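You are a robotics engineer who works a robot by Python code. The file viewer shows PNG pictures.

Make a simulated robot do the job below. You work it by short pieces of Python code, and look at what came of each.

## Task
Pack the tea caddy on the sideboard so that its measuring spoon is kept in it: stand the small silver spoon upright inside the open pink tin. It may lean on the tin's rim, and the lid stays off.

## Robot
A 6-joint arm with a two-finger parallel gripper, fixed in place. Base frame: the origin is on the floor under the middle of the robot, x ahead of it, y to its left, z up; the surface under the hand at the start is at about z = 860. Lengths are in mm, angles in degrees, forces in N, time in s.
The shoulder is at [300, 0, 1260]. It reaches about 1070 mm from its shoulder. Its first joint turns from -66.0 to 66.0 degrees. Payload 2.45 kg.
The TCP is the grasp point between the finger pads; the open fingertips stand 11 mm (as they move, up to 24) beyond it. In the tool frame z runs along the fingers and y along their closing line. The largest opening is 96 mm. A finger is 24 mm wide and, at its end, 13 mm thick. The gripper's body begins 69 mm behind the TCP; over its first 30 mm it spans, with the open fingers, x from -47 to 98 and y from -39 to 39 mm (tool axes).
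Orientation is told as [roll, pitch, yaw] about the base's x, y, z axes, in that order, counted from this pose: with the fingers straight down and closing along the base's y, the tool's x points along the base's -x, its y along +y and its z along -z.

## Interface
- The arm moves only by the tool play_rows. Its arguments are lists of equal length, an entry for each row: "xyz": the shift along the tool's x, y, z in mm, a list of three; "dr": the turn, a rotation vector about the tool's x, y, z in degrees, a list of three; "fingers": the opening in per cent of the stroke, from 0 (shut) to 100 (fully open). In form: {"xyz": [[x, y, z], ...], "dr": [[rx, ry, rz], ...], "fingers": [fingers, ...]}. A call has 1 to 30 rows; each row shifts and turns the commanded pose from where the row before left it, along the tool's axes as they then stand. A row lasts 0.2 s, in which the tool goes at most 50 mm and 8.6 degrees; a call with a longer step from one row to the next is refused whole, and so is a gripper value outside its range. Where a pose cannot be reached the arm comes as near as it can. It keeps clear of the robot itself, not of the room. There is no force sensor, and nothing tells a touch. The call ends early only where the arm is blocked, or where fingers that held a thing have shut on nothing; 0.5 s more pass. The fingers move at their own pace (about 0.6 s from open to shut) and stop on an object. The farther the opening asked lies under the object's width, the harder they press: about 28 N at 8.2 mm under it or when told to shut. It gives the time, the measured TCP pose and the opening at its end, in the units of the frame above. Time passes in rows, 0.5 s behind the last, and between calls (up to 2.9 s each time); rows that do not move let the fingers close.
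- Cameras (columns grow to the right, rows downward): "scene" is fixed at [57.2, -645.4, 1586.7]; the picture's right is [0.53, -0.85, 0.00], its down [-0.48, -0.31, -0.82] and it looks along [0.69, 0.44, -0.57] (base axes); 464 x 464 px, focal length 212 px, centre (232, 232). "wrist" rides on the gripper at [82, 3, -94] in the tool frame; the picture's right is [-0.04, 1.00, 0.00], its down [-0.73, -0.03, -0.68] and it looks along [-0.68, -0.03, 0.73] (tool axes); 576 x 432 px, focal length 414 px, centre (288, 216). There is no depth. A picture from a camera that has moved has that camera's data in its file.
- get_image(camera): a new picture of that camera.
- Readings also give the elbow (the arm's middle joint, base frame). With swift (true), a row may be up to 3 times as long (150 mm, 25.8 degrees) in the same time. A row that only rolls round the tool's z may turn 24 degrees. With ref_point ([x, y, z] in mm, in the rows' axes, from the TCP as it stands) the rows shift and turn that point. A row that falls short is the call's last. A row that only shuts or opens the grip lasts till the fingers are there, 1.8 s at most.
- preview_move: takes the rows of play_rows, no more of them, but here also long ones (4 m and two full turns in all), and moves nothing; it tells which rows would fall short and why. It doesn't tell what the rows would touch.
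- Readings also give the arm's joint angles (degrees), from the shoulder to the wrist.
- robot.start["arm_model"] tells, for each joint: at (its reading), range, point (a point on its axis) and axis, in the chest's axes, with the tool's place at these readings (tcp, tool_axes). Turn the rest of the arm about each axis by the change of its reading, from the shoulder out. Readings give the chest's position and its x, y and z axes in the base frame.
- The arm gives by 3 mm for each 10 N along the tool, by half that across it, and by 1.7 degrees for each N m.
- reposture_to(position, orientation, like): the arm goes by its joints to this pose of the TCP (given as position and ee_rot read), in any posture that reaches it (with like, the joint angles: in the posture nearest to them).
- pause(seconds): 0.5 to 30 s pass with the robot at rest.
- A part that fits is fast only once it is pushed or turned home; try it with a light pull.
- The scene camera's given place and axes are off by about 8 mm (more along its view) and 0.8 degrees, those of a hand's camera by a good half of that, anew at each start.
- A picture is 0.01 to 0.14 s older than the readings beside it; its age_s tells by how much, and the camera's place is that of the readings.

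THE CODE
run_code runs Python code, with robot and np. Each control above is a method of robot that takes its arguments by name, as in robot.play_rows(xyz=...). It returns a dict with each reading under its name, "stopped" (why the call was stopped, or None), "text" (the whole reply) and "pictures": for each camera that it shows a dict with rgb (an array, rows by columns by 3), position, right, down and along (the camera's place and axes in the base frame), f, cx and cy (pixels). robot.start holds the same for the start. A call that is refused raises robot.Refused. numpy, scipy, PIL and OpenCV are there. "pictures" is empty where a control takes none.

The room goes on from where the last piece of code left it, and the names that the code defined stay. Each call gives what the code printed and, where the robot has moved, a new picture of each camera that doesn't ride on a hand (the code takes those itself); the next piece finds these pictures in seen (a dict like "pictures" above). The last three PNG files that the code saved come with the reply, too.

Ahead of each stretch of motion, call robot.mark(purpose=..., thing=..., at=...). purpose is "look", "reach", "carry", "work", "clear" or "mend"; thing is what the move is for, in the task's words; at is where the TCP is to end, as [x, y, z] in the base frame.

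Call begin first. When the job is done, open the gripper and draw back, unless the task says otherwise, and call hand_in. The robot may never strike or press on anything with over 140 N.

Request:
begin()

```text
The code runs in /workdir/runs/start0.
time_s: 0.0
position: [1024.1, 15.2, 882.2]
ee_rot: [0.0, 0.2, -0.1]
finger_gap: 95.5
joint angles: [-1.1, 45.5, 0.0, 69.4, 0.0, -115.0, 1.1]
elbow: [643.6, 7.9, 974.9]
chest position: [302.4, 0.2, 1259.3]
chest axes: [[1.0, 0.0, -0.0021], [0.0, 1.0, -0.0001], [0.0021, 0.0001, 1.0]]
at 0 s; pictures: scene
```

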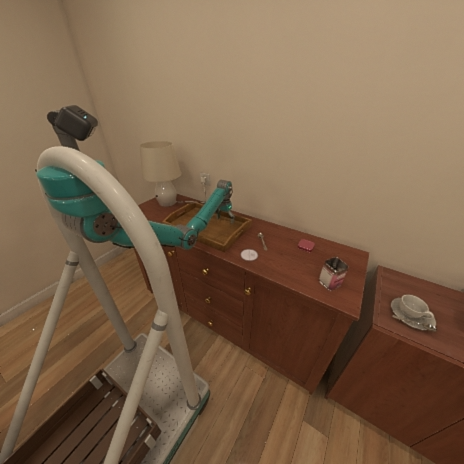

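```python
from PIL import Image
import cv2
print(robot.start.keys())
print(robot.start['text'])
print(robot.start['arm_model'])
s=robot.get_image(camera='scene'); w=robot.get_image(camera='wrist')
ps=s['pictures']['scene']; pw=w['pictures']['wrist']
for p in (ps,pw):
    print({k:v for k,v in p.items() if k!='rgb'})
Image.fromarray(ps['rgb'][160:330,180:390]).resize((1260,1020),Image.BICUBIC).save('s.png')
Image.fromarray(pw['rgb']).resize((1152,864),Image.BICUBIC).save('w.png')
```

```text
dict_keys(['stopped', 'text', 'time_s', 'position', 'ee_rot', 'finger_gap', 'joint angles', 'elbow', 'chest position', 'chest axes', 'pictures', 'arm_model'])
time_s: 0.0
position: [1024.1, 15.2, 882.2]
ee_rot: [0.0, 0.2, -0.1]
finger_gap: 95.5
joint angles: [-1.1, 45.5, 0.0, 69.4, 0.0, -115.0, 1.1]
elbow: [643.6, 7.9, 974.9]
chest position: [302.4, 0.2, 1259.3]
chest axes: [[1.0, 0.0, -0.0021], [0.0, 1.0, -0.0001], [0.0021, 0.0001, 1.0]]
{'at': [-1.15, 45.52, 0.0, 69.43, -0.01, -114.98, 1.15], 'range': [[-64.0, 64.0], [-84.0, 124.0], [0.0, 0.0], [2.0, 147.0], [-164.0, 164.0], [-115.0, 115.0], [-172.0, 172.0]], 'point': [[-2.8, -0.2, 101.0], [-2.6, -0.2, 1.0], [92.9, 1.8, -92.4], [344.3, 6.8, -281.0], [476.1, 9.4, -264.6], [719.3, 14.3, -150.9], [719.4, 14.3, -220.9]], 'axis': [[0.0021, 0.0001, -1.0], [0.02, -0.9998, -0.0001], [0.0, 0.0, 0.0], [0.02, -0.9998, -0.0001], [0.9056, 0.0181, 0.4237], [0.02, -0.9998, 0.0], [0.0014, 0.0, -1.0]], 'slides': [False, False, False, False, False, False, False], 'tcp': [719.6, 14.3, -372.5], 'tool_axes': [[-1.0, 0.0, -0.0014], [0.0, 1.0, 0.0], [0.0014, 0.0, -1.0]]}
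{'position': array([  57.2, -645.4, 1586.7]), 'right': array([ 0.5344, -0.8452,  0.    ]), 'down': array([-0.4837, -0.3058, -0.8201]), 'along': array([ 0.6931,  0.4383, -0.5723]), 'f': 212.3, 'cx': 232.0, 'cy': 232.0, 'age_s': 0.023}
{'position': array([940.5,  17. , 976.9]), 'right': array([4.210e-02, 9.991e-01, 4.000e-04]), 'down': array([ 0.7349, -0.0313,  0.6774]), 'along': array([ 0.6769, -0.0282, -0.7356]), 'f': 413.5, 'cx': 288.0, 'cy': 216.0, 'age_s': 0.027}
at 0 s; pictures: s.png, w.png
```

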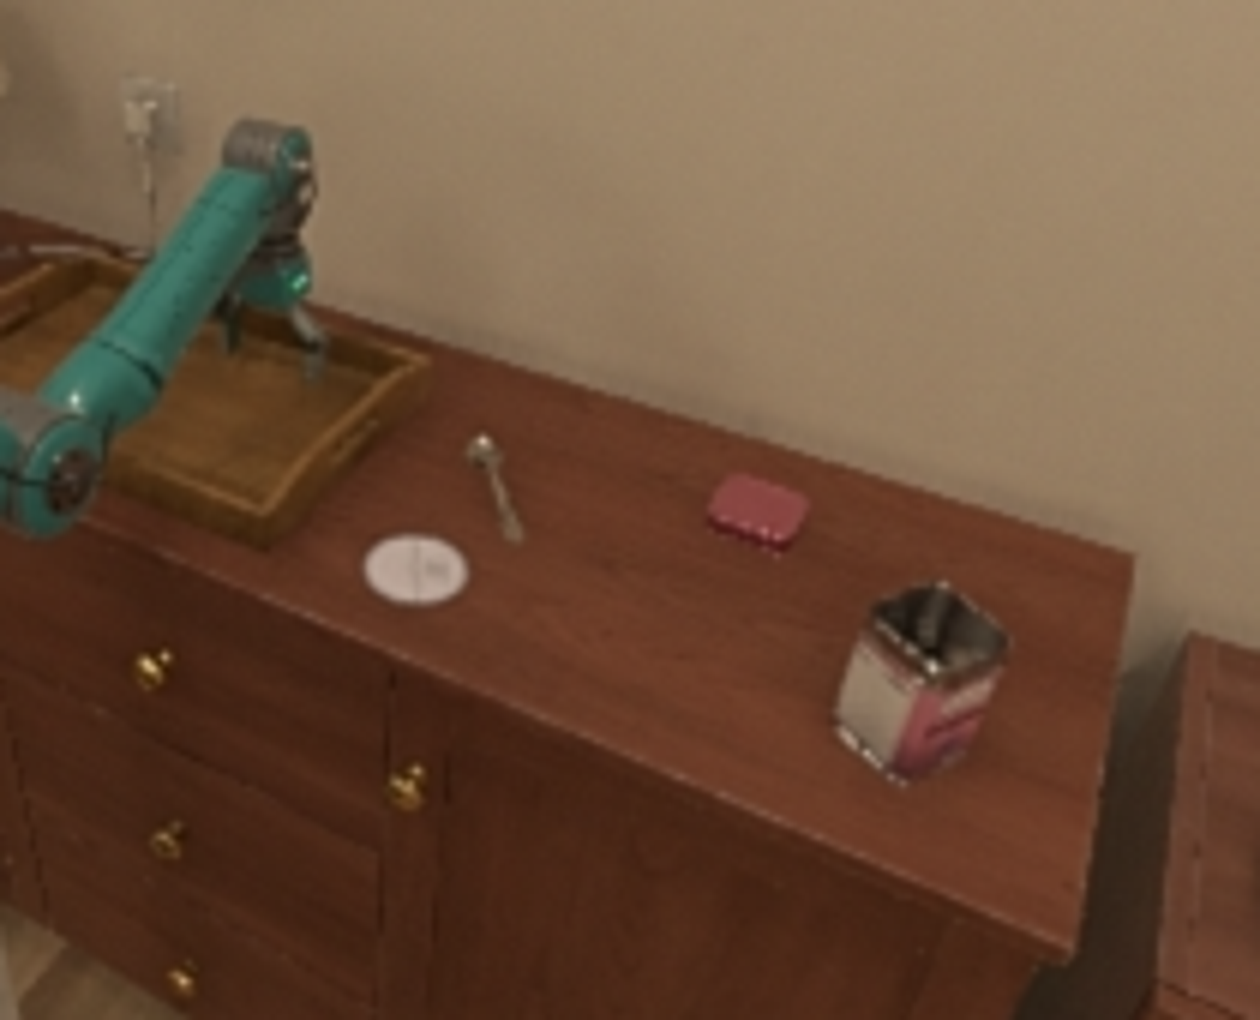

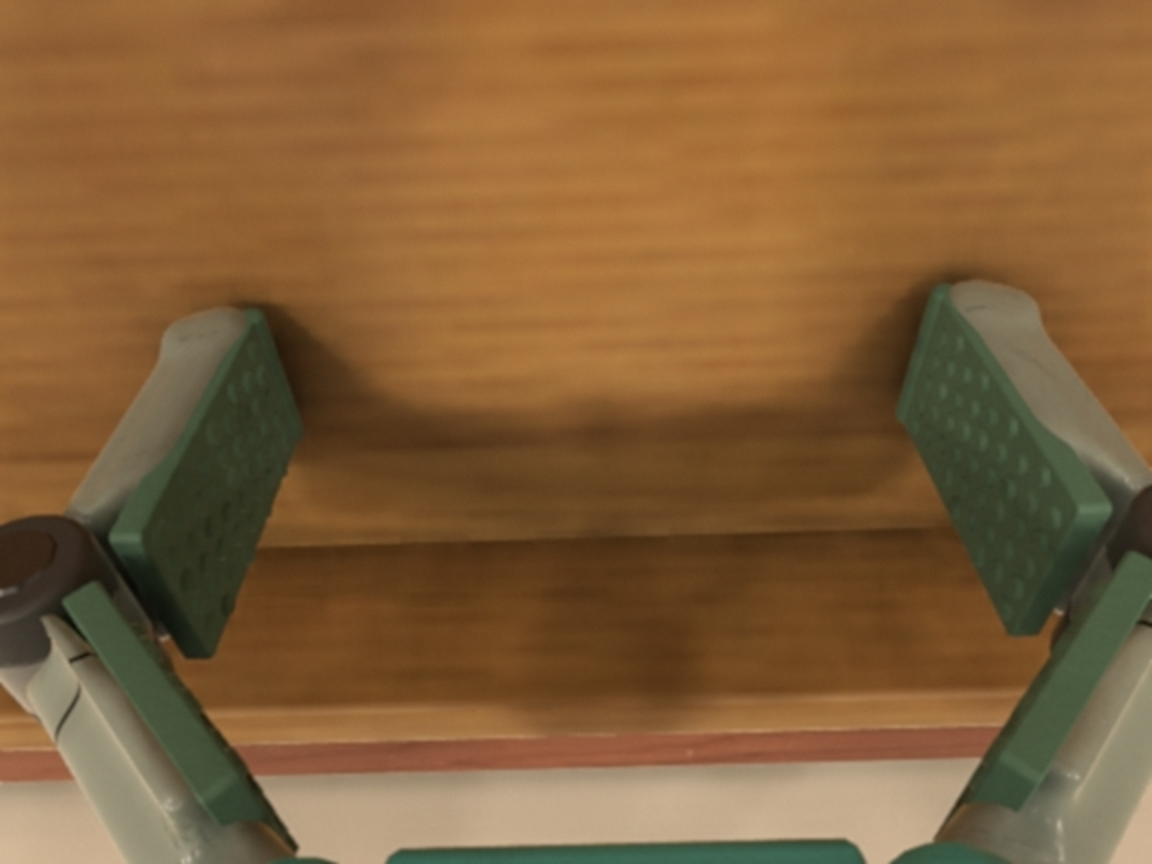

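```python
def ray(p,u,v):
    d=np.array(p['along'])+np.array(p['right'])*(u-p['cx'])/p['f']+np.array(p['down'])*(v-p['cy'])/p['f']
    return d/np.linalg.norm(d)
def onz(p,u,v,z):
    d=ray(p,u,v); o=np.array(p['position']); return o+d*(z-o[2])/d[2]
def proj(p,X):
    X=np.array(X,float)-p['position']; zz=X@p['along']
    return np.stack([p['cx']+p['f']*(X@p['right'])/zz,p['cy']+p['f']*(X@p['down'])/zz],-1)
def c(u,v): return 180+u/6,160+v/6
for n,uv in dict(bowl=(480,437),bowlc=(483,450),end=(517,541),coaster=(416,570),lid=(758,510),tinfront=(900,785),tinleft=(836,730),tinright=(972,757),tabBR=(1135,555),tabFR=(1072,952),tabF=(400,655),tabB=(500,360),trayFR=(268,545),trayBR=(425,398)).items():
    print(n,onz(ps,*c(*uv),852).round())
for z in (930,950,970,990):
    print(z,[onz(ps,*c(*uv),z).round()[:2] for uv in [(868,615),(940,582),(1010,640),(935,678)]])
ims=[robot.get_image(camera='scene')['pictures']['scene']['rgb'].astype(float) for i in range(8)]
av=np.mean(ims,0).astype(np.uint8)
Image.fromarray(av[245:300,308:363]).resize((1100,1100),Image.BICUBIC).save('s.png')
Image.fromarray(av[222:267,238:283]).resize((900,900),Image.BICUBIC).save('s2.png')
print(proj(ps,[1024,15-48,871]),proj(ps,[1024,15+48,871]),c(313,380),c(232,352))
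```

```text
bowl [1030. -230.  852.]
bowlc [1011. -242.  852.]
end [ 901. -330.  852.]
coaster [ 818. -272.  852.]
lid [1061. -499.  852.]
tinfront [ 798. -679.  852.]
tinleft [ 826. -627.  852.]
tinright [ 853. -718.  852.]
tabBR [1176. -800.  852.]
tabFR [ 717. -800.  852.]
tabF [ 720. -310.  852.]
tabB [1174. -183.  852.]
trayFR [ 777. -144.  852.]
trayBR [1063. -150.  852.]
930 [array([ 873., -621.]), array([ 940., -660.]), array([ 901., -715.]), array([ 831., -676.])]
950 [array([ 848., -622.]), array([ 914., -659.]), array([ 875., -713.]), array([ 808., -675.])]
970 [array([ 823., -623.]), array([ 887., -659.]), array([ 849., -711.]), array([ 784., -674.])]
990 [array([ 798., -623.]), array([ 860., -658.]), array([ 824., -709.]), array([ 760., -673.])]
[231.85156471 221.29640835] [219.46492618 217.13716799] (232.16666666666666, 223.33333333333334) (218.66666666666666, 218.66666666666666)
at 0 s; pictures: s.png, s2.png
```

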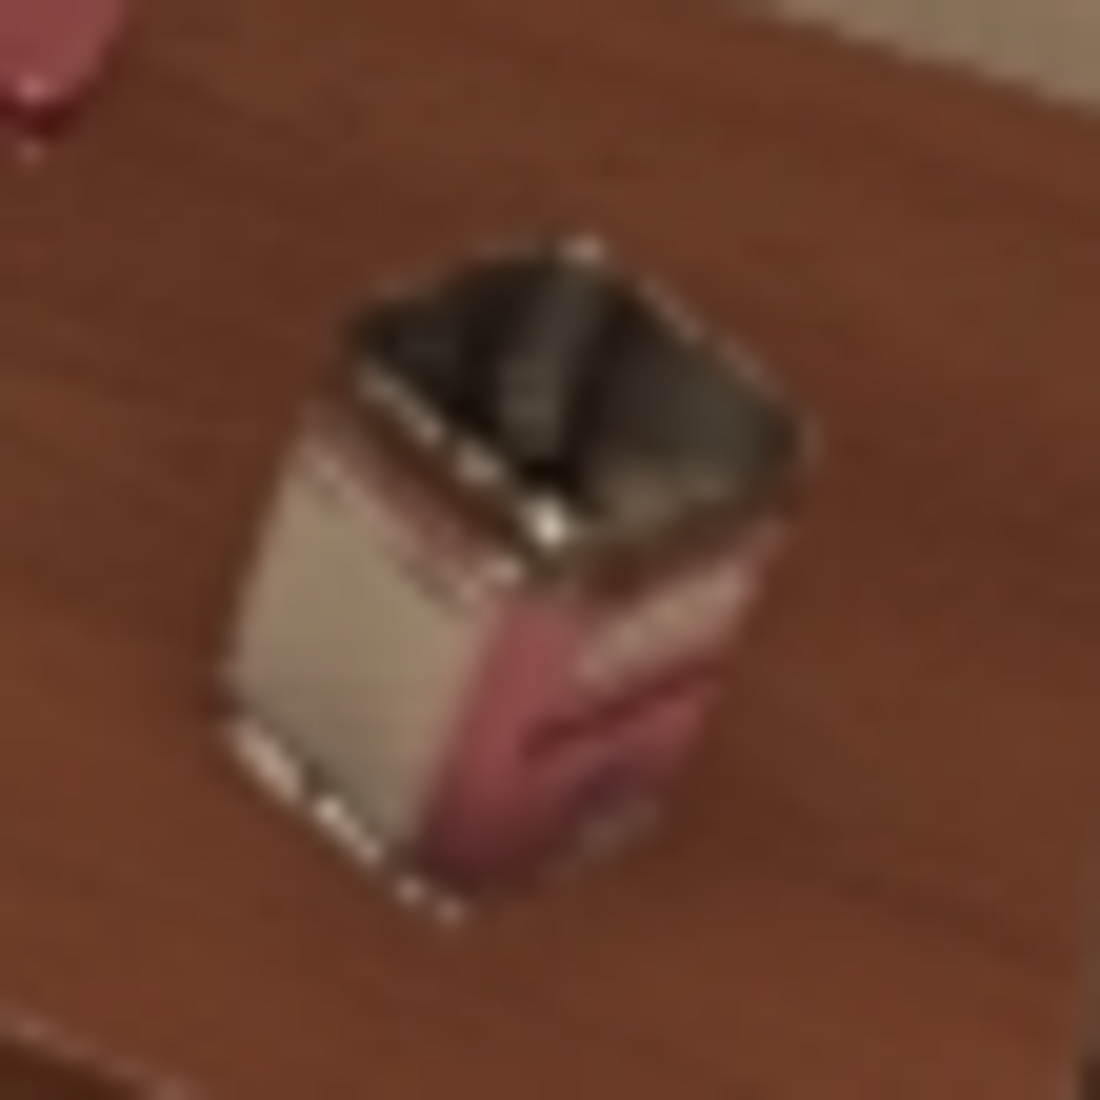

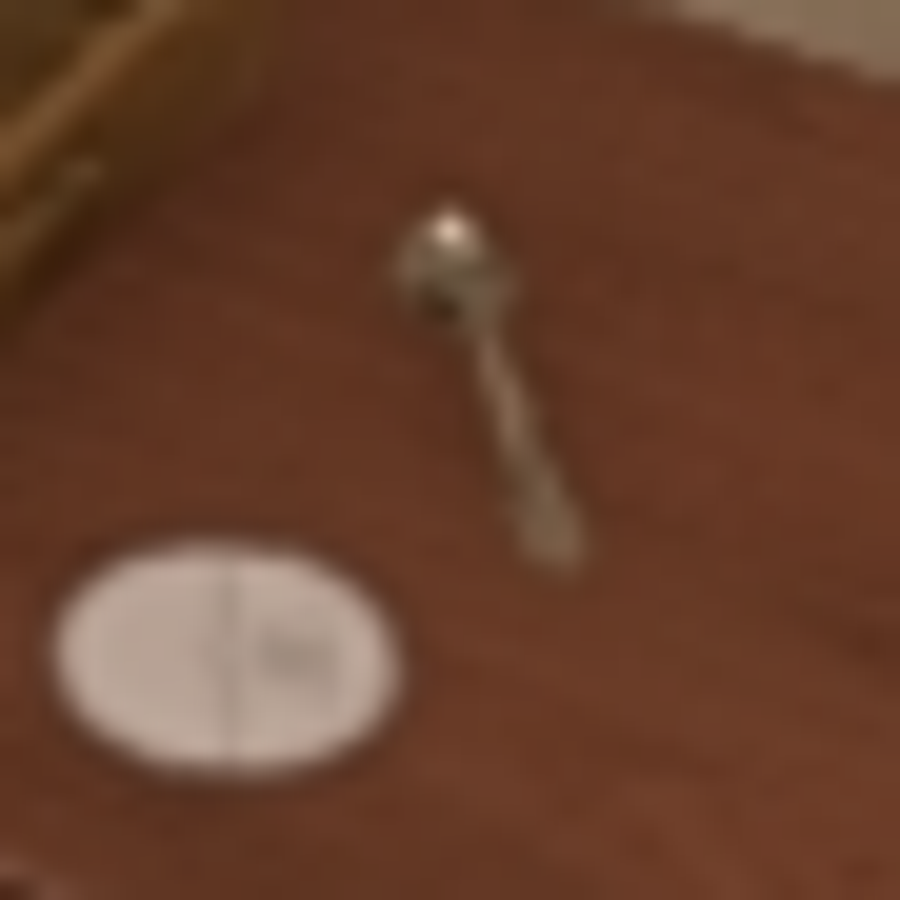

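```python
from scipy.spatial.transform import Rotation as Rot, Slerp
from scipy.optimize import least_squares
from scipy.interpolate import CubicSpline, PchipInterpolator
R0=np.diag([-1.,1,-1])
def Rof(e): return Rot.from_euler('xyz',e,degrees=True).as_matrix()@R0
def eof(R): return Rot.from_matrix(R@R0.T).as_euler('xyz',degrees=True)
def Rt(az,tilt,side=0): # tool z tilted toward azimuth az by tilt
    return Rot.from_euler('xyz',[side,-tilt,az],degrees=True).as_matrix()@R0
am=robot.start['arm_model']; CP=np.array(robot.start['chest position']); CA=np.array(robot.start['chest axes']).T
def fk(q,pts=False):
    R=np.eye(3); t=np.zeros(3); P=[]
    for i in range(7):
        ax=np.array(am['axis'][i]); p=np.array(am['point'][i]); P.append(CP+CA@(R@p+t))
        if np.linalg.norm(ax)<.5: continue
        Ri=Rot.from_rotvec(ax/np.linalg.norm(ax)*np.radians(q[i]-am['at'][i])).as_matrix()
        t=t+R@(p-Ri@p); R=R@Ri
    X=CP+CA@(R@np.array(am['tcp'])+t); RR=CA@R@np.array(am['tool_axes']).T
    return (X,RR,P) if pts else (X,RR)
def ik(X,R,q0):
    def f(q):
        x,r=fk(q); return np.r_[x-X,300*Rot.from_matrix(r.T@R).as_rotvec(),q[2]]
    r=least_squares(f,q0); return r.x,np.linalg.norm(r.fun)
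def rows(p0,Ra,poses,fing):
    xyz=[];dr=[];p=np.array(p0,float);R=Ra
    for (p1,R1) in poses:
        xyz.append((R.T@(p1-p)).round(3).tolist()); dr.append(np.degrees(Rot.from_matrix(R.T@R1).as_rotvec()).round(3).tolist()); p=np.array(p1,float);R=R1
    if np.isscalar(fing): fing=[fing]*len(xyz)
    return dict(xyz=xyz,dr=dr,fingers=[float(f) for f in fing])
def bez(P,t):
    P=[np.array(p,float) for p in P]
    while len(P)>1: P=[a*(1-t)+b*t for a,b in zip(P,P[1:])]
    return P[0]
def sl(Ra,Rb,t): return Ra@Rot.from_rotvec(Rot.from_matrix(Ra.T@Rb).as_rotvec()*t).as_matrix()
q0=np.array(robot.start['joint angles'])
print(Rt(38,20)[:,2])
sv=np.array([np.cos(np.radians(38)),np.sin(np.radians(38)),0])
G=np.array([933,-307,878.])
for a in (10,15,20,25):
    print(a,ik(G,Rt(38,a),q0)[0].round(), ik(G-60*sv+[0,0,70],Rt(38,a),q0)[0].round())
qq=ik(G,Rt(38,20),q0)[0]
for az in (38,60,75,90,110):
    for t in (-55,-70):
        q,e=ik(np.array([860,-660,1000.]),Rt(az,t),[40,40,0,80,60,-90,-120]); q2,e=ik(np.array([860,-660,1120.]),Rt(az,t),q)
        print(az,t,q.round(),q2.round(),round(e,2),fk(q,True)[2][3].round())
```

```text
[ 0.26951555  0.21056863 -0.93969262]
10 [  29.   40.   -0.   78.   10. -114.  -62.] [  33.   42.    0.   86.   11. -124.  -65.]
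15 [  30.   39.   -0.   79.   15. -112.  -62.] [  35.   41.    0.   87.   17. -122.  -63.]
20 [  32.   38.   -0.   80.   20. -110.  -61.] [  37.   40.    0.   88.   22. -120.  -62.]
25 [  33.   37.   -0.   81.   25. -108.  -61.] [  38.   39.   -0.   88.   28. -118.  -61.]
38 -55 [ 38.  76.   0.  11. -53. -95. -80.] [  38.   84.   -0.   11.  -55. -100.  -86.] 38.52 [ 649. -271. 1195.]
38 -70 [ 36.  73.   0.  11. -67. -96. -79.] [  36.   81.    0.   11.  -69. -100.  -86.] 45.95 [ 654. -258. 1171.]
60 -55 [  38.   67.   -0.   30.  -54.  -87. -100.] [  38.   72.    0.   37.  -55.  -95. -110.] 0.0 [ 637. -260. 1123.]
60 -70 [ 36.  67.  -0.  23. -70. -84. -91.] [  36.   68.   -0.   38.  -69.  -90. -106.] 0.0 [ 644. -249. 1122.]
75 -55 [  39.   55.   -0.   53.  -49.  -83. -119.] [  39.   62.   -0.   57.  -49.  -90. -127.] 0.0 [ 604. -243. 1041.]
75 -70 [  37.   52.    0.   53.  -64.  -75. -112.] [  37.   57.    0.   60.  -62.  -81. -123.] 0.0 [ 600. -224. 1016.]
90 -55 [  40.   49.    0.   66.  -40.  -76. -135.] [  40.   56.    0.   70.  -39.  -85. -142.] 0.0 [ 575. -235.  997.]
90 -70 [  39.   44.   -0.   68.  -54.  -65. -127.] [  39.   50.    0.   74.  -50.  -73. -138.] 0.0 [ 563. -212.  967.]
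110 -55 [  44.   43.   -0.   77.  -22.  -69. -157.] [  44.   52.   -0.   80.  -21.  -80. -161.] 0.0 [ 539. -235.  965.]
110 -70 [  44.   38.   -0.   80.  -31.  -54. -150.] [  44.   45.   -0.   85.  -28.  -65. -158.] 0.0 [ 520. -209.  933.]
at 0 s; pictures: none, as the robot has not moved
```

```python
Rs=Rof(robot.start['ee_rot']); p0=np.array(robot.start['position'])
camT=dict(position=Rs.T@(pw['position']-p0),right=Rs.T@pw['right'],down=Rs.T@pw['down'],along=Rs.T@pw['along'])
def camat(p,R): return dict(position=p+R@camT['position'],right=R@camT['right'],down=R@camT['down'],along=R@camT['along'],f=413.5,cx=288,cy=216)
P1=np.array([875,-318,945.]); R1=Rt(15,22)
print(ik(P1,R1,q0)[0].round(), proj(camat(P1,R1),[[901,-330,852],[1030,-230,852],[915,-322,852],[1045,-220,852]]).round())
# tray wall height
for z in (890,900,910): print(z,onz(ps,*c(268,508),z).round(),onz(ps,*c(428,360),z).round(),onz(ps,*c(350,412),z).round())
N=14
ts=[(1-np.cos(np.pi*(i+1)/N))/2*0.6+0.4*(i+1)/N for i in range(N)]
poses=[(bez([p0,[1020,15,1010],[930,-200,1000],P1],t), sl(Rs,Rt(15*t*t,22*(1-(1-t)**3)),1)) for t in ts]
q=q0
for p,R in poses:
    q,e=ik(p,R,q); print(p.round(),q.round(1))
rw=rows(p0,Rs,poses,np.linspace(100,45,N))
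print(robot.preview_move(**rw)['text'])
```

```text
[  34.   34.   -0.   99.   19. -117.  -39.] [[250.  45.]
 [354. 197.]
 [262.  71.]
 [359. 206.]]
890 [ 781. -142.  890.] [1076. -144.  890.] [ 950. -125.  890.]
900 [ 771. -149.  900.] [1061. -151.  900.] [ 937. -132.  900.]
910 [ 761. -156.  910.] [1047. -158.  910.] [ 924. -140.  910.]
[1023.   14.  896.] [-1.200e+00  4.510e+01 -0.000e+00  7.190e+01 -1.000e-01 -1.146e+02
  1.100e+00]
[1021.   10.  912.] [-9.00e-01  4.42e+01  0.00e+00  7.61e+01 -1.00e-01 -1.15e+02  7.00e-01]
[1.017e+03 1.000e+00 9.310e+02] [-1.000e-01  4.310e+01  0.000e+00  8.100e+01  0.000e+00 -1.155e+02
 -2.000e-01]
[1009.  -15.  949.] [   1.3   41.8    0.    86.1    0.5 -116.    -1.8]
[999. -38. 965.] [   3.6   40.5    0.    91.     1.4 -116.6   -4.2]
[985. -70. 976.] [   6.7   39.1    0.    95.3    3.1 -117.2   -7.3]
[ 969. -107.  982.] [  10.6   37.7   -0.    98.8    5.3 -117.7  -11.1]
[ 951. -148.  984.] [  15.1   36.5    0.   101.1    8.  -118.1  -15.5]
[ 933. -188.  981.] [  19.7   35.6    0.   102.3   10.7 -118.2  -20.1]
[ 916. -226.  974.] [  24.    34.9    0.   102.3   13.2 -118.1  -24.8]
[ 902. -259.  967.] [  27.8   34.4   -0.   101.7   15.3 -117.8  -29.3]
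[ 890. -285.  958.] [  30.8   34.1   -0.   100.7   16.8 -117.4  -33.2]
[ 881. -305.  951.] [  33.    33.9    0.    99.7   17.9 -117.   -36.4]
[ 875. -318.  945.] [  34.4   33.8    0.    98.8   18.6 -116.7  -38.7]
would fall short: row 3, 5, 6, 7, 8, 9, 11 (row 3: joint 5 at its end (1 is at the shoulder); short by 12.0 mm and 1.0 degrees; no clear posture reaches the last pose from here; it does with the tool turned by [-13.0, -4.0, -6.0] degrees about the base axes)
at 0 s; pictures: scene
```

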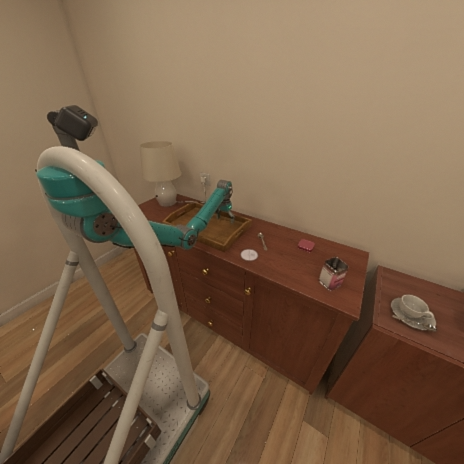

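```python
np.set_printoptions(suppress=True,precision=2,linewidth=150)
P1=np.array([880,-322,940.])
poses=[(bez([p0,[1020,15,1000],[930,-200,990],P1],t), Rt(18*t*t,23*(1-(1-t)**4)+3*np.sin(np.pi*t),-8*t)) for t in ts]
q=q0
for p,R in poses:
    q,e=ik(p,R,q); print(p.round(),q.round(1),(p+R@[98,0,-69]).round())
print(proj(camat(*poses[-1]),[[901,-330,852],[1030,-230,852],[915,-322,852],[1045,-220,852]]).round())
rw=rows(p0,Rs,poses,np.r_[100,100,100,np.linspace(100,45,N-3)])
print(robot.preview_move(**rw)['text'])
```

```text
[1023.   14.  894.] [  -1.2   44.4    0.    73.    -0.4 -113.9    1.1] [921.  15. 957.]
[1021.   10.  910.] [  -1.1   42.7   -0.    78.4   -0.9 -113.3    0.6] [915.  11. 965.]
[1017.    1.  927.] [  -0.5   40.9    0.    84.2   -1.3 -112.6   -0.4] [906.   2. 973.]
[1009.  -15.  944.] [   0.8   39.1    0.    89.8   -1.4 -112.    -2.2] [896. -14. 982.]
[999. -39. 958.] [   2.9   37.3   -0.    94.9   -1.  -111.7   -4.7] [883. -39. 988.]
[985. -70. 968.] [   5.9   35.7   -0.    99.2    0.3 -111.7   -8.1] [868. -72. 993.]
[ 969. -108.  974.] [   9.8   34.3   -0.   102.5    2.1 -111.9  -12.2] [ 852. -112.  996.]
[ 952. -149.  975.] [  14.2   33.2   -0.   104.5    4.4 -112.3  -16.9] [ 834. -156.  996.]
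[ 935. -190.  972.] [  18.7   32.5    0.   105.4    6.8 -112.6  -22. ] [ 817. -201.  993.]
[ 919. -228.  967.] [  23.    32.    -0.   105.3    8.9 -112.7  -27.1] [ 802. -243.  988.]
[ 905. -261.  960.] [  26.6   31.7    0.   104.6   10.6 -112.5  -32. ] [ 789. -280.  982.]
[ 894. -288.  952.] [  29.6   31.6   -0.   103.5   11.9 -112.2  -36.3] [ 778. -310.  975.]
[ 886. -308.  945.] [  31.7   31.5   -0.   102.4   12.7 -111.8  -39.8] [ 771. -333.  969.]
[ 880. -322.  940.] [  33.1   31.5   -0.   101.6   13.3 -111.5  -42.2] [ 766. -349.  965.]
[[286.  39.]
 [378. 203.]
 [296.  67.]
 [382. 213.]]
every row is in reach
at 0 s; pictures: scene
```

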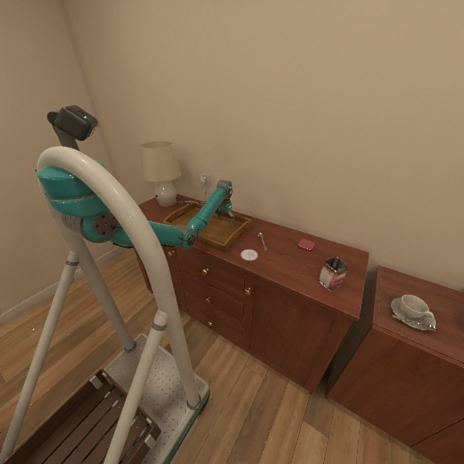

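```python
robot.mark(purpose='reach',thing='small silver spoon',at=P1.tolist())
r=robot.play_rows(**rw); print(r['text'])
cmd=poses[-1]; print(cmd[0],eof(cmd[1]))
def wpic(n=3):
    L=[robot.get_image(camera='wrist')['pictures']['wrist'] for i in range(n)]
    p=dict(L[-1]); p['rgb']=np.mean([l['rgb'] for l in L],0).astype(np.uint8); return p
w1=wpic(1)
Image.fromarray(w1['rgb']).resize((1152,864),Image.BICUBIC).save('w.png')
```

```text
time_s: 4.0
position: [879.0, -322.0, 942.5]
ee_rot: [-8.1, -23.2, 17.9]
finger_gap: 43.4
joint angles: [33.4, 31.5, 0.0, 102.4, 13.6, -112.1, -42.1]
elbow: [522.2, -146.3, 901.8]
joints allow a turn about the tool's z of: [210.0, -130.0]
chest position: [302.2, 0.2, 1259.1]
chest axes: [[1.0, -0.0001, -0.0019], [0.0001, 1.0, 0.0004], [0.0019, -0.0004, 1.0]]
[ 880. -322.  940.] [ -8. -23.  18.]
at 4 s; pictures: scene, w.png
```

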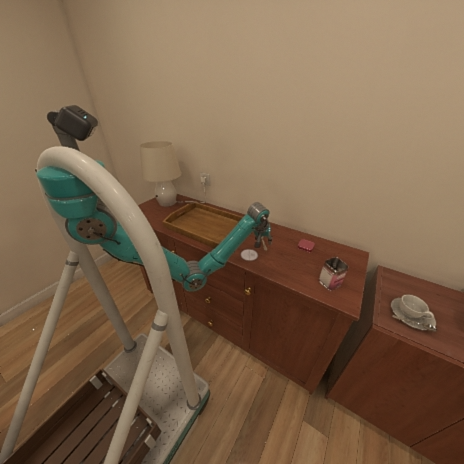

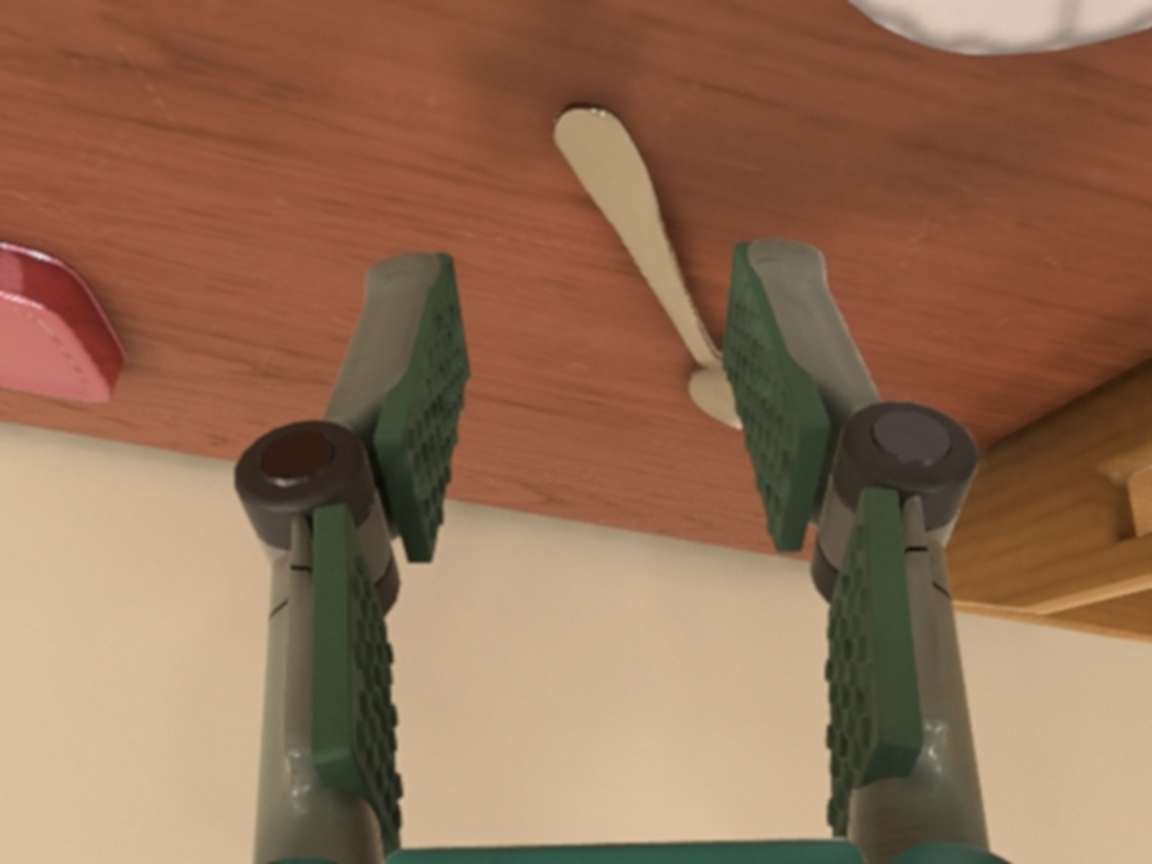

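```python
Image.fromarray(w1['rgb'][35:235,240:400]).resize((960,1200),Image.BICUBIC).save('w.png')
print({k:v for k,v in w1.items() if k!='rgb'})
for z in (845,850,855,860):
    print(z,{n:onz(w1,u/2,v/2,z).round(1)[:2].tolist() for n,(u,v) in dict(end=(578,108),neck=(708,358),tip=(745,428),wl=(566,160),wr=(636,146),lidcorner=(125,355),coast=(985,55),back=(600,524)).items()})
def tri(obs):
    A=np.zeros((3,3));b=np.zeros(3)
    for p,u,v in obs:
        d=ray(p,u,v);M=np.eye(3)-np.outer(d,d);A+=M;b+=M@p['position']
    X=np.linalg.solve(A,b); return X,[ (proj(p,X)-[u,v]).round(1) for p,u,v in obs]
# coaster fit
for z in (845,850,855):
    print(z,[onz(w1,u/2,v/2,z).round()[:2].tolist() for u,v in [(850,2),(900,37),(985,55),(1080,47),(1150,28)]])
    print([onz(ps,238+u/20,222+v/20,z).round()[:2].tolist() for u,v in [(53,650),(215,537),(402,670),(240,775)]])
Image.fromarray(seen['scene']['rgb'][195:275,225:305]).resize((960,960),Image.BICUBIC).save('s.png')
```

```text
{'position': array([ 767. , -342. ,  995.7]), 'right': array([-0.22,  0.97, -0.11]), 'down': array([0.37, 0.19, 0.91]), 'along': array([ 0.9 ,  0.16, -0.4 ]), 'f': 413.5, 'cx': 288.0, 'cy': 216.0, 'age_s': 0.055}
845 {'end': [918.5, -324.8], 'neck': [1020.7, -252.5], 'tip': [1071.5, -216.3], 'wl': [937.1, -323.8], 'wr': [926.1, -307.9], 'lidcorner': [1119.4, -481.0], 'coast': [876.2, -246.1], 'back': [1239.2, -238.6]}
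850 {'end': [913.5, -325.3], 'neck': [1012.3, -255.5], 'tip': [1061.4, -220.5], 'wl': [931.4, -324.4], 'wr': [920.8, -309.1], 'lidcorner': [1107.8, -476.3], 'coast': [872.6, -249.3], 'back': [1223.6, -242.0]}
855 {'end': [908.5, -325.9], 'neck': [1003.9, -258.5], 'tip': [1051.3, -224.7], 'wl': [925.8, -325.0], 'wr': [915.5, -310.2], 'lidcorner': [1096.1, -471.7], 'coast': [869.0, -252.5], 'back': [1207.9, -245.4]}
860 {'end': [903.5, -326.5], 'neck': [995.5, -261.4], 'tip': [1041.2, -228.8], 'wl': [920.1, -325.6], 'wr': [910.2, -311.3], 'lidcorner': [1084.4, -467.1], 'coast': [865.4, -255.7], 'back': [1192.2, -248.9]}
845 [[873.0, -279.0], [878.0, -265.0], [876.0, -246.0], [869.0, -230.0], [861.0, -221.0]]
[[804.0, -227.0], [868.0, -241.0], [846.0, -309.0], [788.0, -292.0]]
850 [[870.0, -281.0], [874.0, -267.0], [873.0, -249.0], [865.0, -234.0], [858.0, -225.0]]
[[799.0, -230.0], [863.0, -244.0], [841.0, -311.0], [783.0, -295.0]]
855 [[866.0, -283.0], [870.0, -270.0], [869.0, -253.0], [862.0, -237.0], [855.0, -229.0]]
[[794.0, -233.0], [857.0, -247.0], [835.0, -314.0], [778.0, -297.0]]
at 4 s; pictures: w.png, s.png
```

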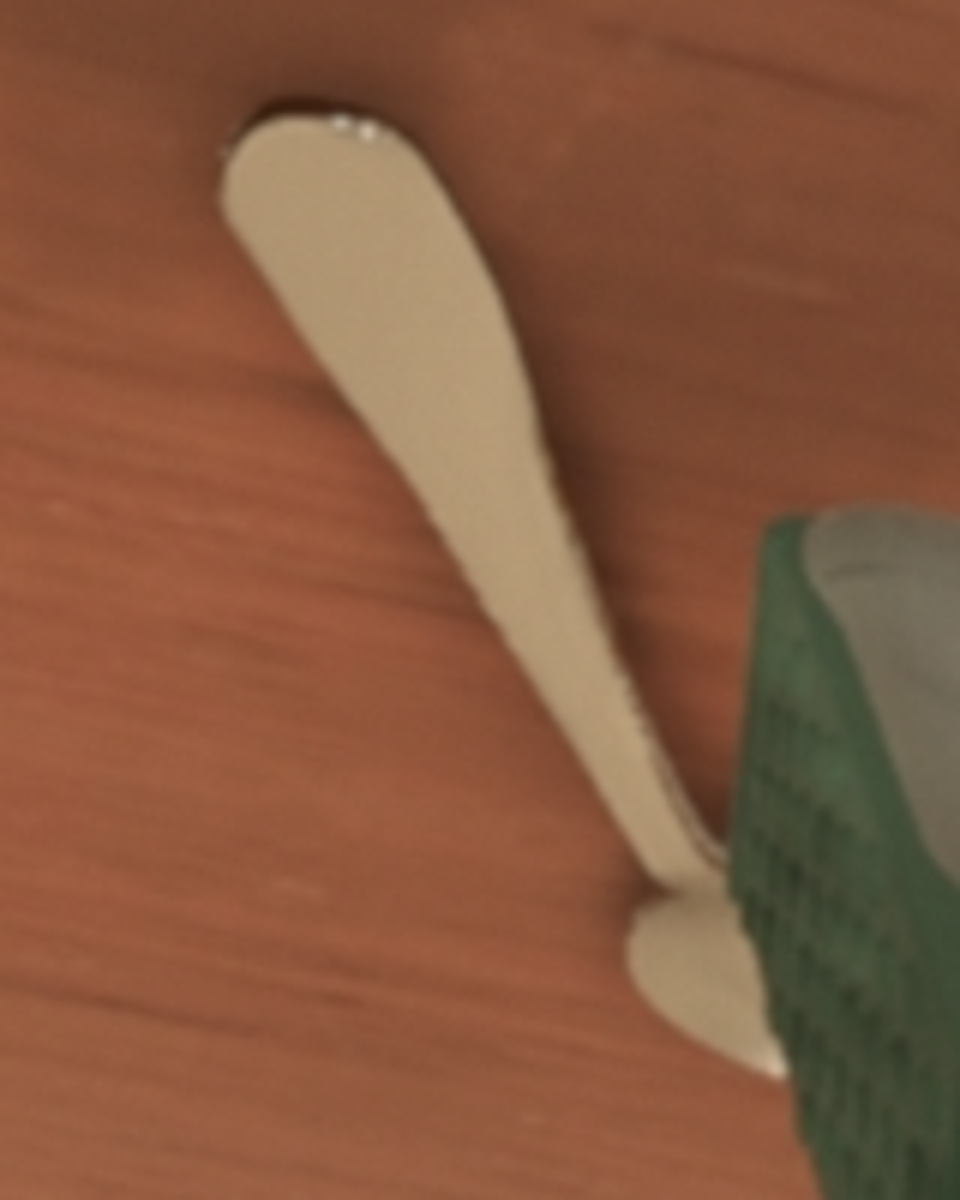

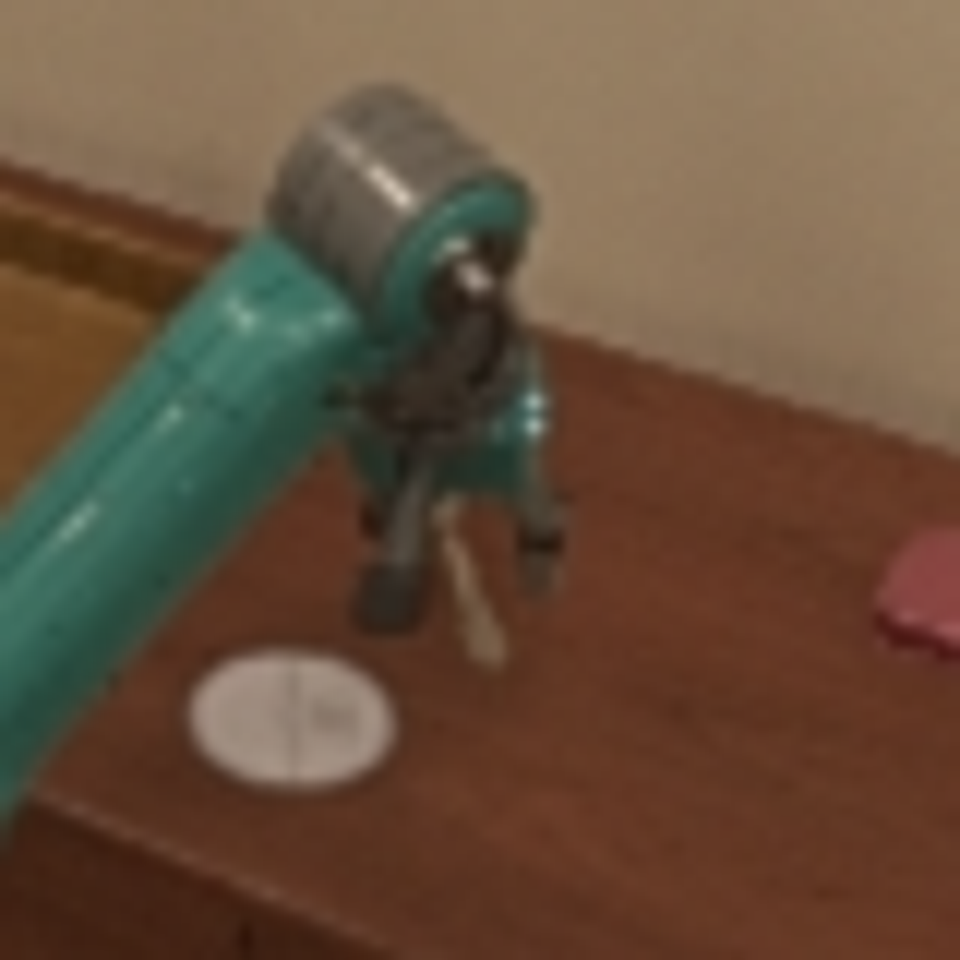

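```python
def ease(N): return [(1-np.cos(np.pi*(i+1)/N))/2*0.6+0.4*(i+1)/N for i in range(N)]
def cur(r): return np.array(r['position']),Rof(r['ee_rot'])
r1=r
pc,Rc=cur(r)
P2=np.array([915,-322,907.]); R2=Rt(36,19)
print(ik(P2,R2,r['joint angles'])[0])
poses=[(pc+(P2-pc)*t,sl(Rc,R2,t)) for t in ease(5)]
rw=rows(pc,Rc,poses,45)
pv=robot.preview_move(**rw)['text']; print(pv)
if 'every row' in pv:
    robot.mark(purpose='reach',thing='small silver spoon',at=P2.tolist())
    r=robot.play_rows(**rw); print(r['text']); r2=r
    w2=wpic(1)
    Image.fromarray(w2['rgb']).resize((1152,864),Image.BICUBIC).save('w.png')
```

```text
[  33.2    38.74    0.     83.82   19.5  -114.28  -59.82]
every row is in reach
time_s: 5.6
position: [915.3, -322.3, 906.6]
ee_rot: [0.2, -18.8, 36.1]
finger_gap: 43.4
joint angles: [33.3, 38.8, 0.0, 84.0, 19.6, -114.8, -60.0]
elbow: [558.1, -170.1, 937.1]
joints allow a turn about the tool's z of: [230.0, -110.0]
chest position: [302.3, 0.2, 1259.1]
chest axes: [[1.0, 0.0, -0.0019], [0.0, 1.0, 0.0005], [0.0019, -0.0005, 1.0]]
at 6 s; pictures: scene, w.png
```

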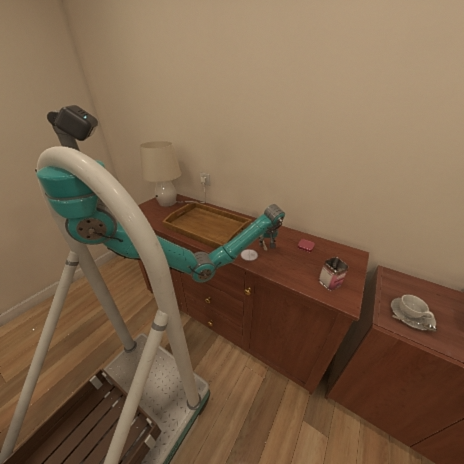

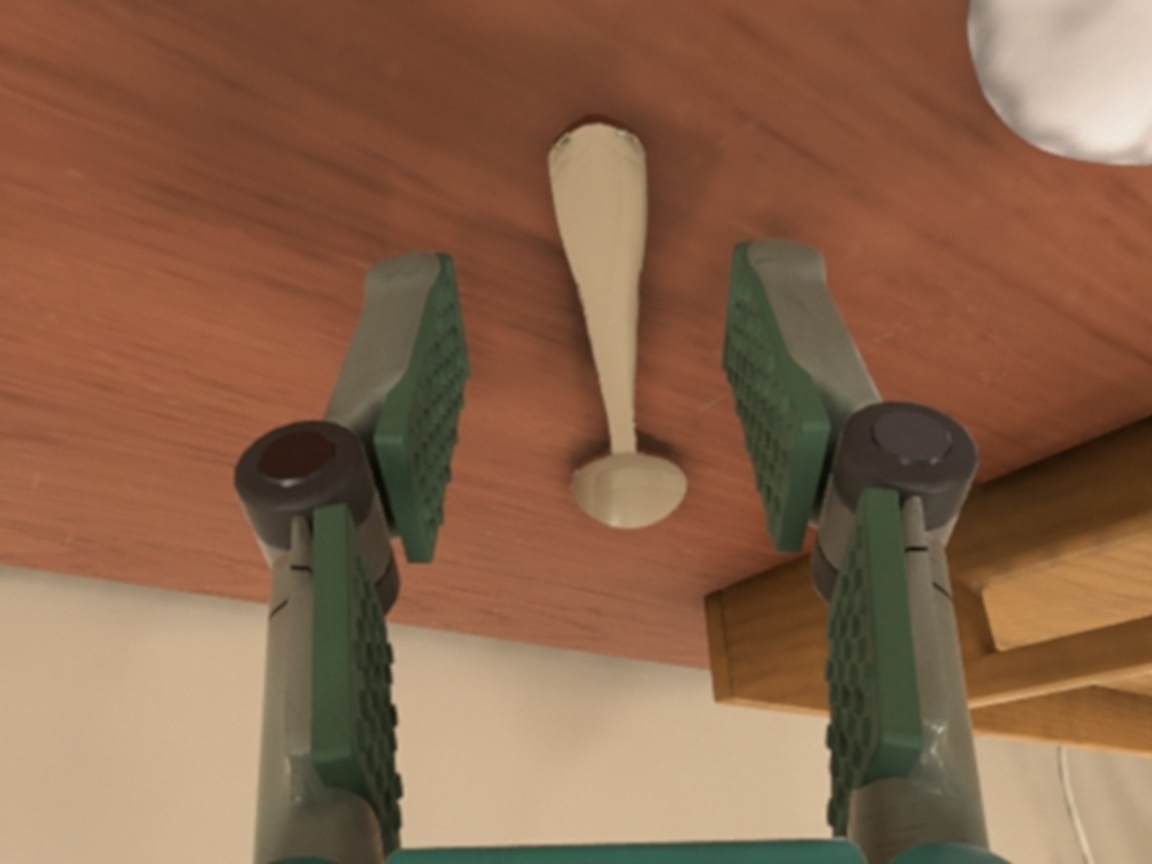

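```python
def ortho(p,z,x0=880,x1=1080,y0=-420,y1=-180,res=0.4):
    xs=np.arange(x0,x1,res);ys=np.arange(y0,y1,res)
    X,Y=np.meshgrid(xs,ys); uv=proj(p,np.stack([X,Y,np.full_like(X,z)],-1)).astype(np.float32)-0.5
    return cv2.remap(p['rgb'],uv[...,0],uv[...,1],cv2.INTER_CUBIC,borderValue=0)
def wood(im):
    f=im.astype(float); m=(f[...,0]>1.45*f[...,1])&(f[...,0]>70)&(f[...,2]>0.6*f[...,1])
    return cv2.erode(m.astype(np.uint8),np.ones((25,25)))>0
def hp(im):
    g=np.log(im.astype(np.float32).mean(2)+1); return cv2.GaussianBlur(g,(0,0),1.2)-cv2.GaussianBlur(g,(0,0),4)
for z in np.arange(838,864,2.):
    a,b=ortho(w1,z),ortho(w2,z); m=wood(a)&wood(b)
    print(z,m.sum(),round(np.corrcoef(hp(a)[m],hp(b)[m])[0,1],3))
print('end',tri([(w1,240+297/6,35+114/6),(w2,596/2,123/2)]))
print('neck',tri([(w1,240+690/6,35+885/6),(w2,623/2,454/2)]))
print('tip',tri([(w1,240+810/6,35+1080/6),(w2,628/2,528/2)]))
print('scratch',tri([(w1,925/2,232/2),(w2,900/2,328/2)]))
Image.fromarray(np.hstack([ortho(w1,852),ortho(w2,852)])).save('o.png')
# finger corners in tool frame
p,R=cur(r2)
ct=dict(position=R.T@(w2['position']-p),right=R.T@w2['right'],down=R.T@w2['down'],along=R.T@w2['along'],f=413.5,cx=288,cy=216); print(ct)
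for (a,b) in [((452,257),(736,246)),((469,374),(722,362)),((402,440),(806,427)),((432,561),(778,550))]:
    da=ray(ct,a[0]/2,a[1]/2);db=ray(ct,b[0]/2,b[1]/2)
    s_=np.linalg.lstsq(np.c_[-da,db],[0,43.4,0],rcond=None)[0]
    print(ct['position']+da*s_[0],ct['position']+db*s_[1])
```

```text
838.0 83826 0.044
840.0 83469 0.073
842.0 83526 0.085
844.0 83488 0.085
846.0 82877 0.013
848.0 82338 -0.028
850.0 81633 -0.109
852.0 80988 -0.211
854.0 80250 -0.282
856.0 79803 -0.342
858.0 79327 -0.306
860.0 78871 -0.116
862.0 78318 0.207
end (array([ 901.08, -326.77,  861.54]), [array([-0.4, -1.5]), array([0.1, 2. ])])
neck (array([ 971.92, -268.97,  875.5 ]), [array([ 0.1, -1. ]), array([-0.2,  1.2])])
tip (array([1006.14, -241.45,  877.47]), [array([ 0. , -0.3]), array([-0.1,  0.3])])
scratch (array([ 908.68, -239.82,  864.26]), [array([ 0. , -2.1]), array([-0.3,  2.3])])
{'position': array([ 82.68,   3.37, -93.95]), 'right': array([-0.04,  1.  , -0.  ]), 'down': array([-0.73, -0.03, -0.68]), 'along': array([-0.68, -0.03,  0.73]), 'f': 413.5, 'cx': 288, 'cy': 216}
[ 17.06 -18.13  17.51] [17.2  25.27 17.59]
[ -5.8  -18.41  17.37] [-5.25 24.98 17.81]
[ 22.15 -17.76 -28.86] [ 22.24  25.64 -28.77]
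[  0.75 -17.94 -28.39] [  0.92  25.46 -28.18]
at 6 s; pictures: o.png
```

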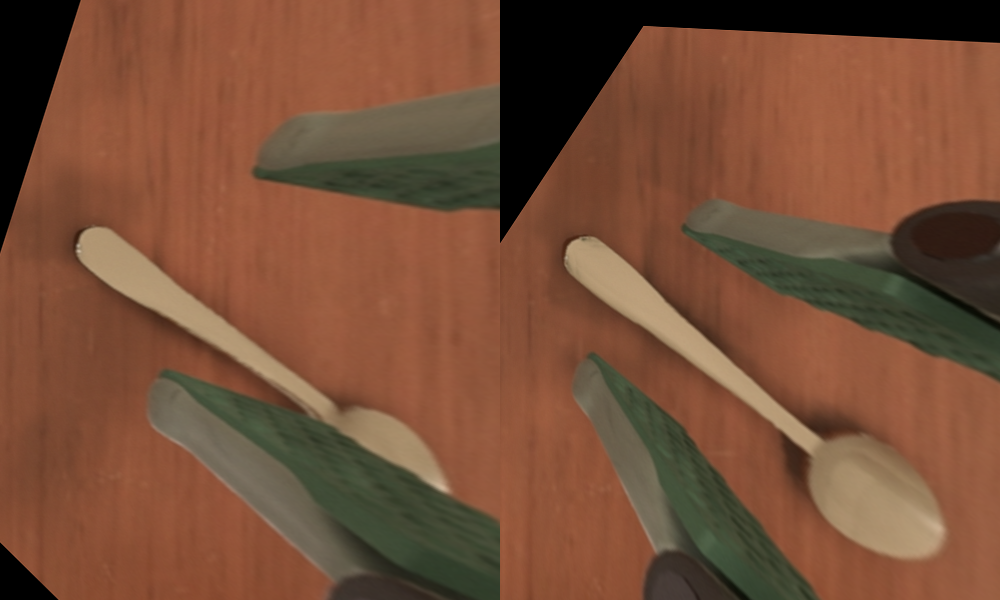

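```python
w2=wpic(6)
def camfix(p,R,x):  # x: dpos (tool), drot (tool, deg)
    D=R@Rot.from_rotvec(np.radians(x[3:6])).as_matrix()@R.T
    q=dict(p); q['position']=p['position']+R@x[:3]
    for k in ('right','down','along'): q[k]=D@p[k]
    return q
Ra,Rb=cur(r1)[1],cur(r2)[1]
x0=np.array([-5.5,-3.5,2,0,0,0])
for z in np.arange(854,870,1.):
    a,b=ortho(camfix(w1,Ra,x0),z,860),ortho(camfix(w2,Rb,x0),z,860); m=wood(a)&wood(b)
    print(z,m.sum(),round(np.corrcoef(hp(a)[m],hp(b)[m])[0,1],3))
z=862
a,b=ortho(camfix(w1,Ra,x0),z,860),ortho(camfix(w2,Rb,x0),z,860)
Image.fromarray(np.clip(128+np.hstack([hp(a),hp(b)])*4000,0,255).astype(np.uint8)).save('o.png')
Image.fromarray(w2['rgb'][105:295,170:430]).resize((1300,950),Image.BICUBIC).save('w.png')
```

```text
854.0 77024 -0.176
855.0 76985 -0.226
856.0 76899 -0.276
857.0 76810 -0.323
858.0 76723 -0.365
859.0 76707 -0.388
860.0 76707 -0.389
861.0 76909 -0.352
862.0 77053 -0.262
863.0 77023 -0.117
864.0 77068 0.057
865.0 77130 0.217
866.0 77223 0.335
867.0 77159 0.396
868.0 77110 0.413
869.0 76810 0.398
at 6 s; pictures: o.png, w.png
```

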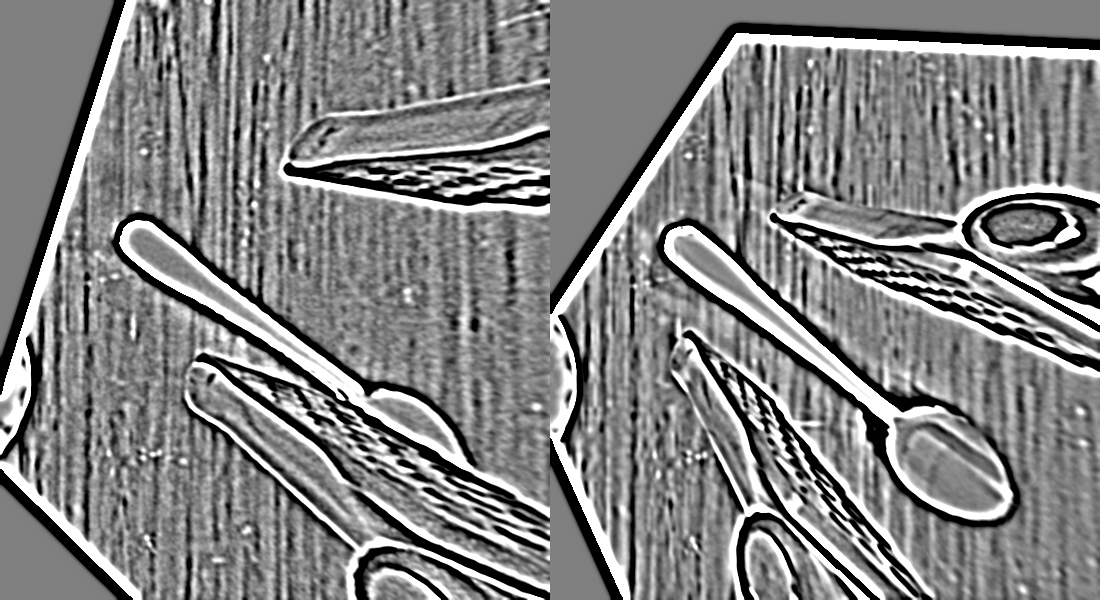

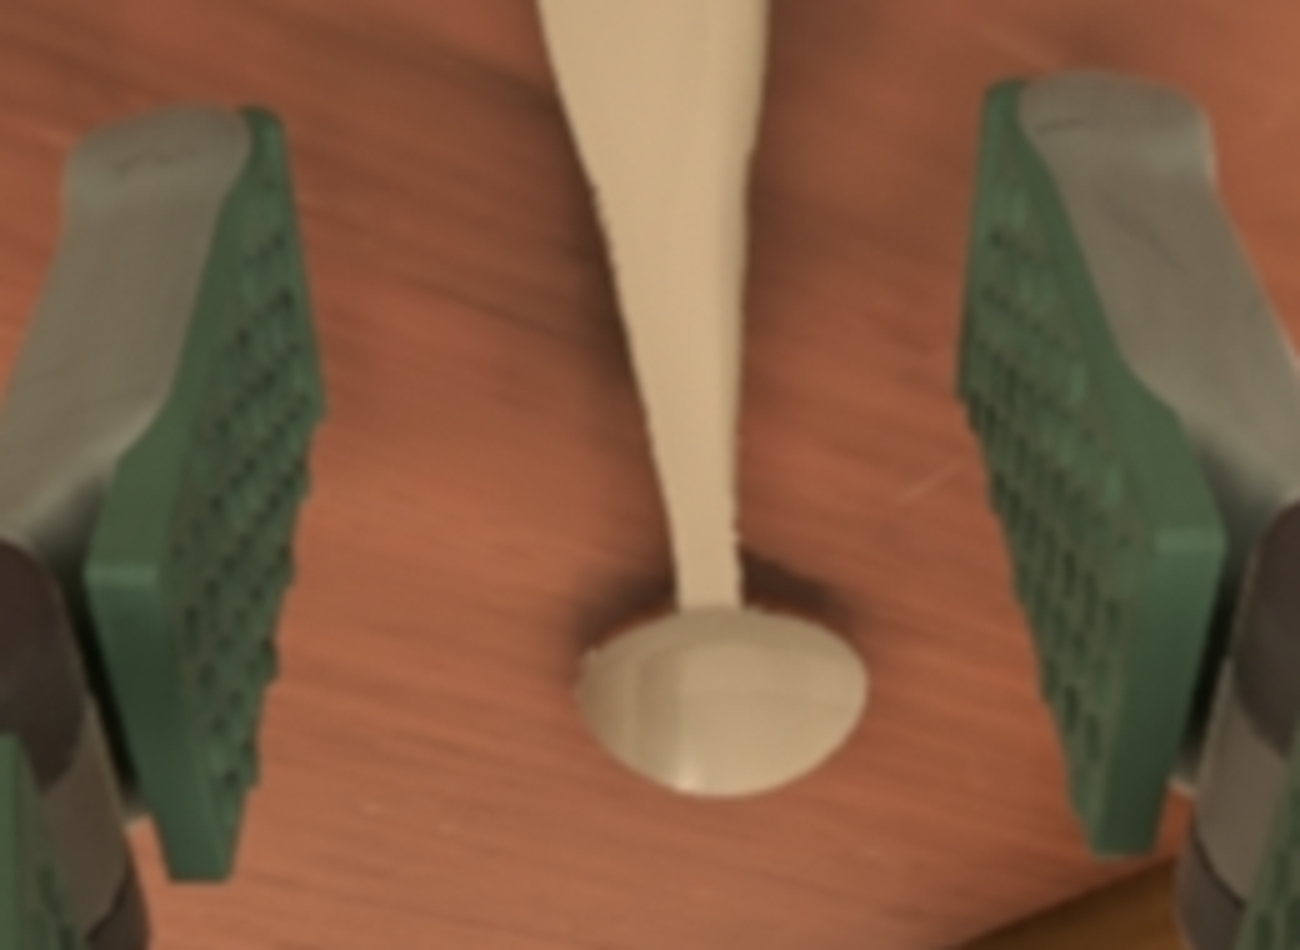

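```python
z=867; X0_,Y0_=840,-440
c1,c2=camfix(w1,Ra,x0),camfix(w2,Rb,x0)
a,b=ortho(c1,z,X0_,1140,Y0_,-150),ortho(c2,z,X0_,1140,Y0_,-150)
ha,hb=hp(a),hp(b); ma,mb=wood(a),wood(b)
ga=cv2.GaussianBlur(np.abs(cv2.Sobel(ha,cv2.CV_32F,0,1)),(0,0),3)
M=[];h=20;sr=14
for v in range(40,a.shape[0]-40,20):
    for u in range(40,a.shape[1]-40,20):
        if not(ma[v-h:v+h+1,u-h:u+h+1].all() and mb[v-h-4:v+h+5,u-h-4:u+h+5].all()): continue
        f=lambda I: I-0.7*cv2.blur(I,(1,31))
        res=cv2.matchTemplate(np.clip(f(hb),-.03,.03)[v-h-sr:v+h+sr+1,u-h-sr:u+h+sr+1],np.clip(f(ha),-.03,.03)[v-h:v+h+1,u-h:u+h+1],cv2.TM_CCOEFF_NORMED)
        j,i=np.unravel_index(res.argmax(),res.shape)
        if res.max()>0.62 and 0<i<2*sr and 0<j<2*sr:
            di=0.5*(res[j,i-1]-res[j,i+1])/(res[j,i-1]-2*res[j,i]+res[j,i+1]); dj=0.5*(res[j-1,i]-res[j+1,i])/(res[j-1,i]-2*res[j,i]+res[j+1,i])
            M.append((X0_+u*.4,Y0_+v*.4,(i+di-sr)*.4,(j+dj-sr)*.4,res.max()))
M=np.array(M); print(len(M)); print(M[::3])
for rr in (robot.start,r1,r2):
    X,R=fk(rr['joint angles']); print(X,rr['position'],eof(R),rr['ee_rot'])
```

```text
42
[[ 944.   -384.     -1.19    0.29    0.85]
 [ 936.   -376.     -1.01    0.17    0.83]
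 [ 936.   -368.     -1.04    0.22    0.84]
 [ 928.   -360.     -0.92    0.22    0.79]
 [ 928.   -352.     -0.89   -0.      0.8 ]
 [ 888.   -288.      0.07   -1.33    0.86]
 [ 888.   -264.      0.08   -1.78    0.85]
 [1064.   -256.     -2.81   -0.79    0.79]
 [1064.   -248.     -3.19   -0.64    0.69]
 [1088.   -248.     -3.26   -0.91    0.72]
 [1080.   -240.     -2.86   -0.92    0.74]
 [ 904.   -232.     -0.11   -2.05    0.93]
 [ 904.   -224.     -0.11   -2.19    0.91]
 [ 904.   -216.     -0.18   -2.39    0.89]]
[1020.97   13.86  884.84] [1024.1, 15.2, 882.2] [0.   0.11 0.  ] [0.0, 0.2, -0.1]
[ 876.41 -322.34  944.67] [879.0, -322.0, 942.5] [ -8.02 -23.25  17.93] [-8.1, -23.2, 17.9]
[ 913.2  -322.16  908.71] [915.3, -322.3, 906.6] [  0.18 -18.9   36.21] [0.2, -18.8, 36.1]
at 6 s; pictures: none, as the robot has not moved
```

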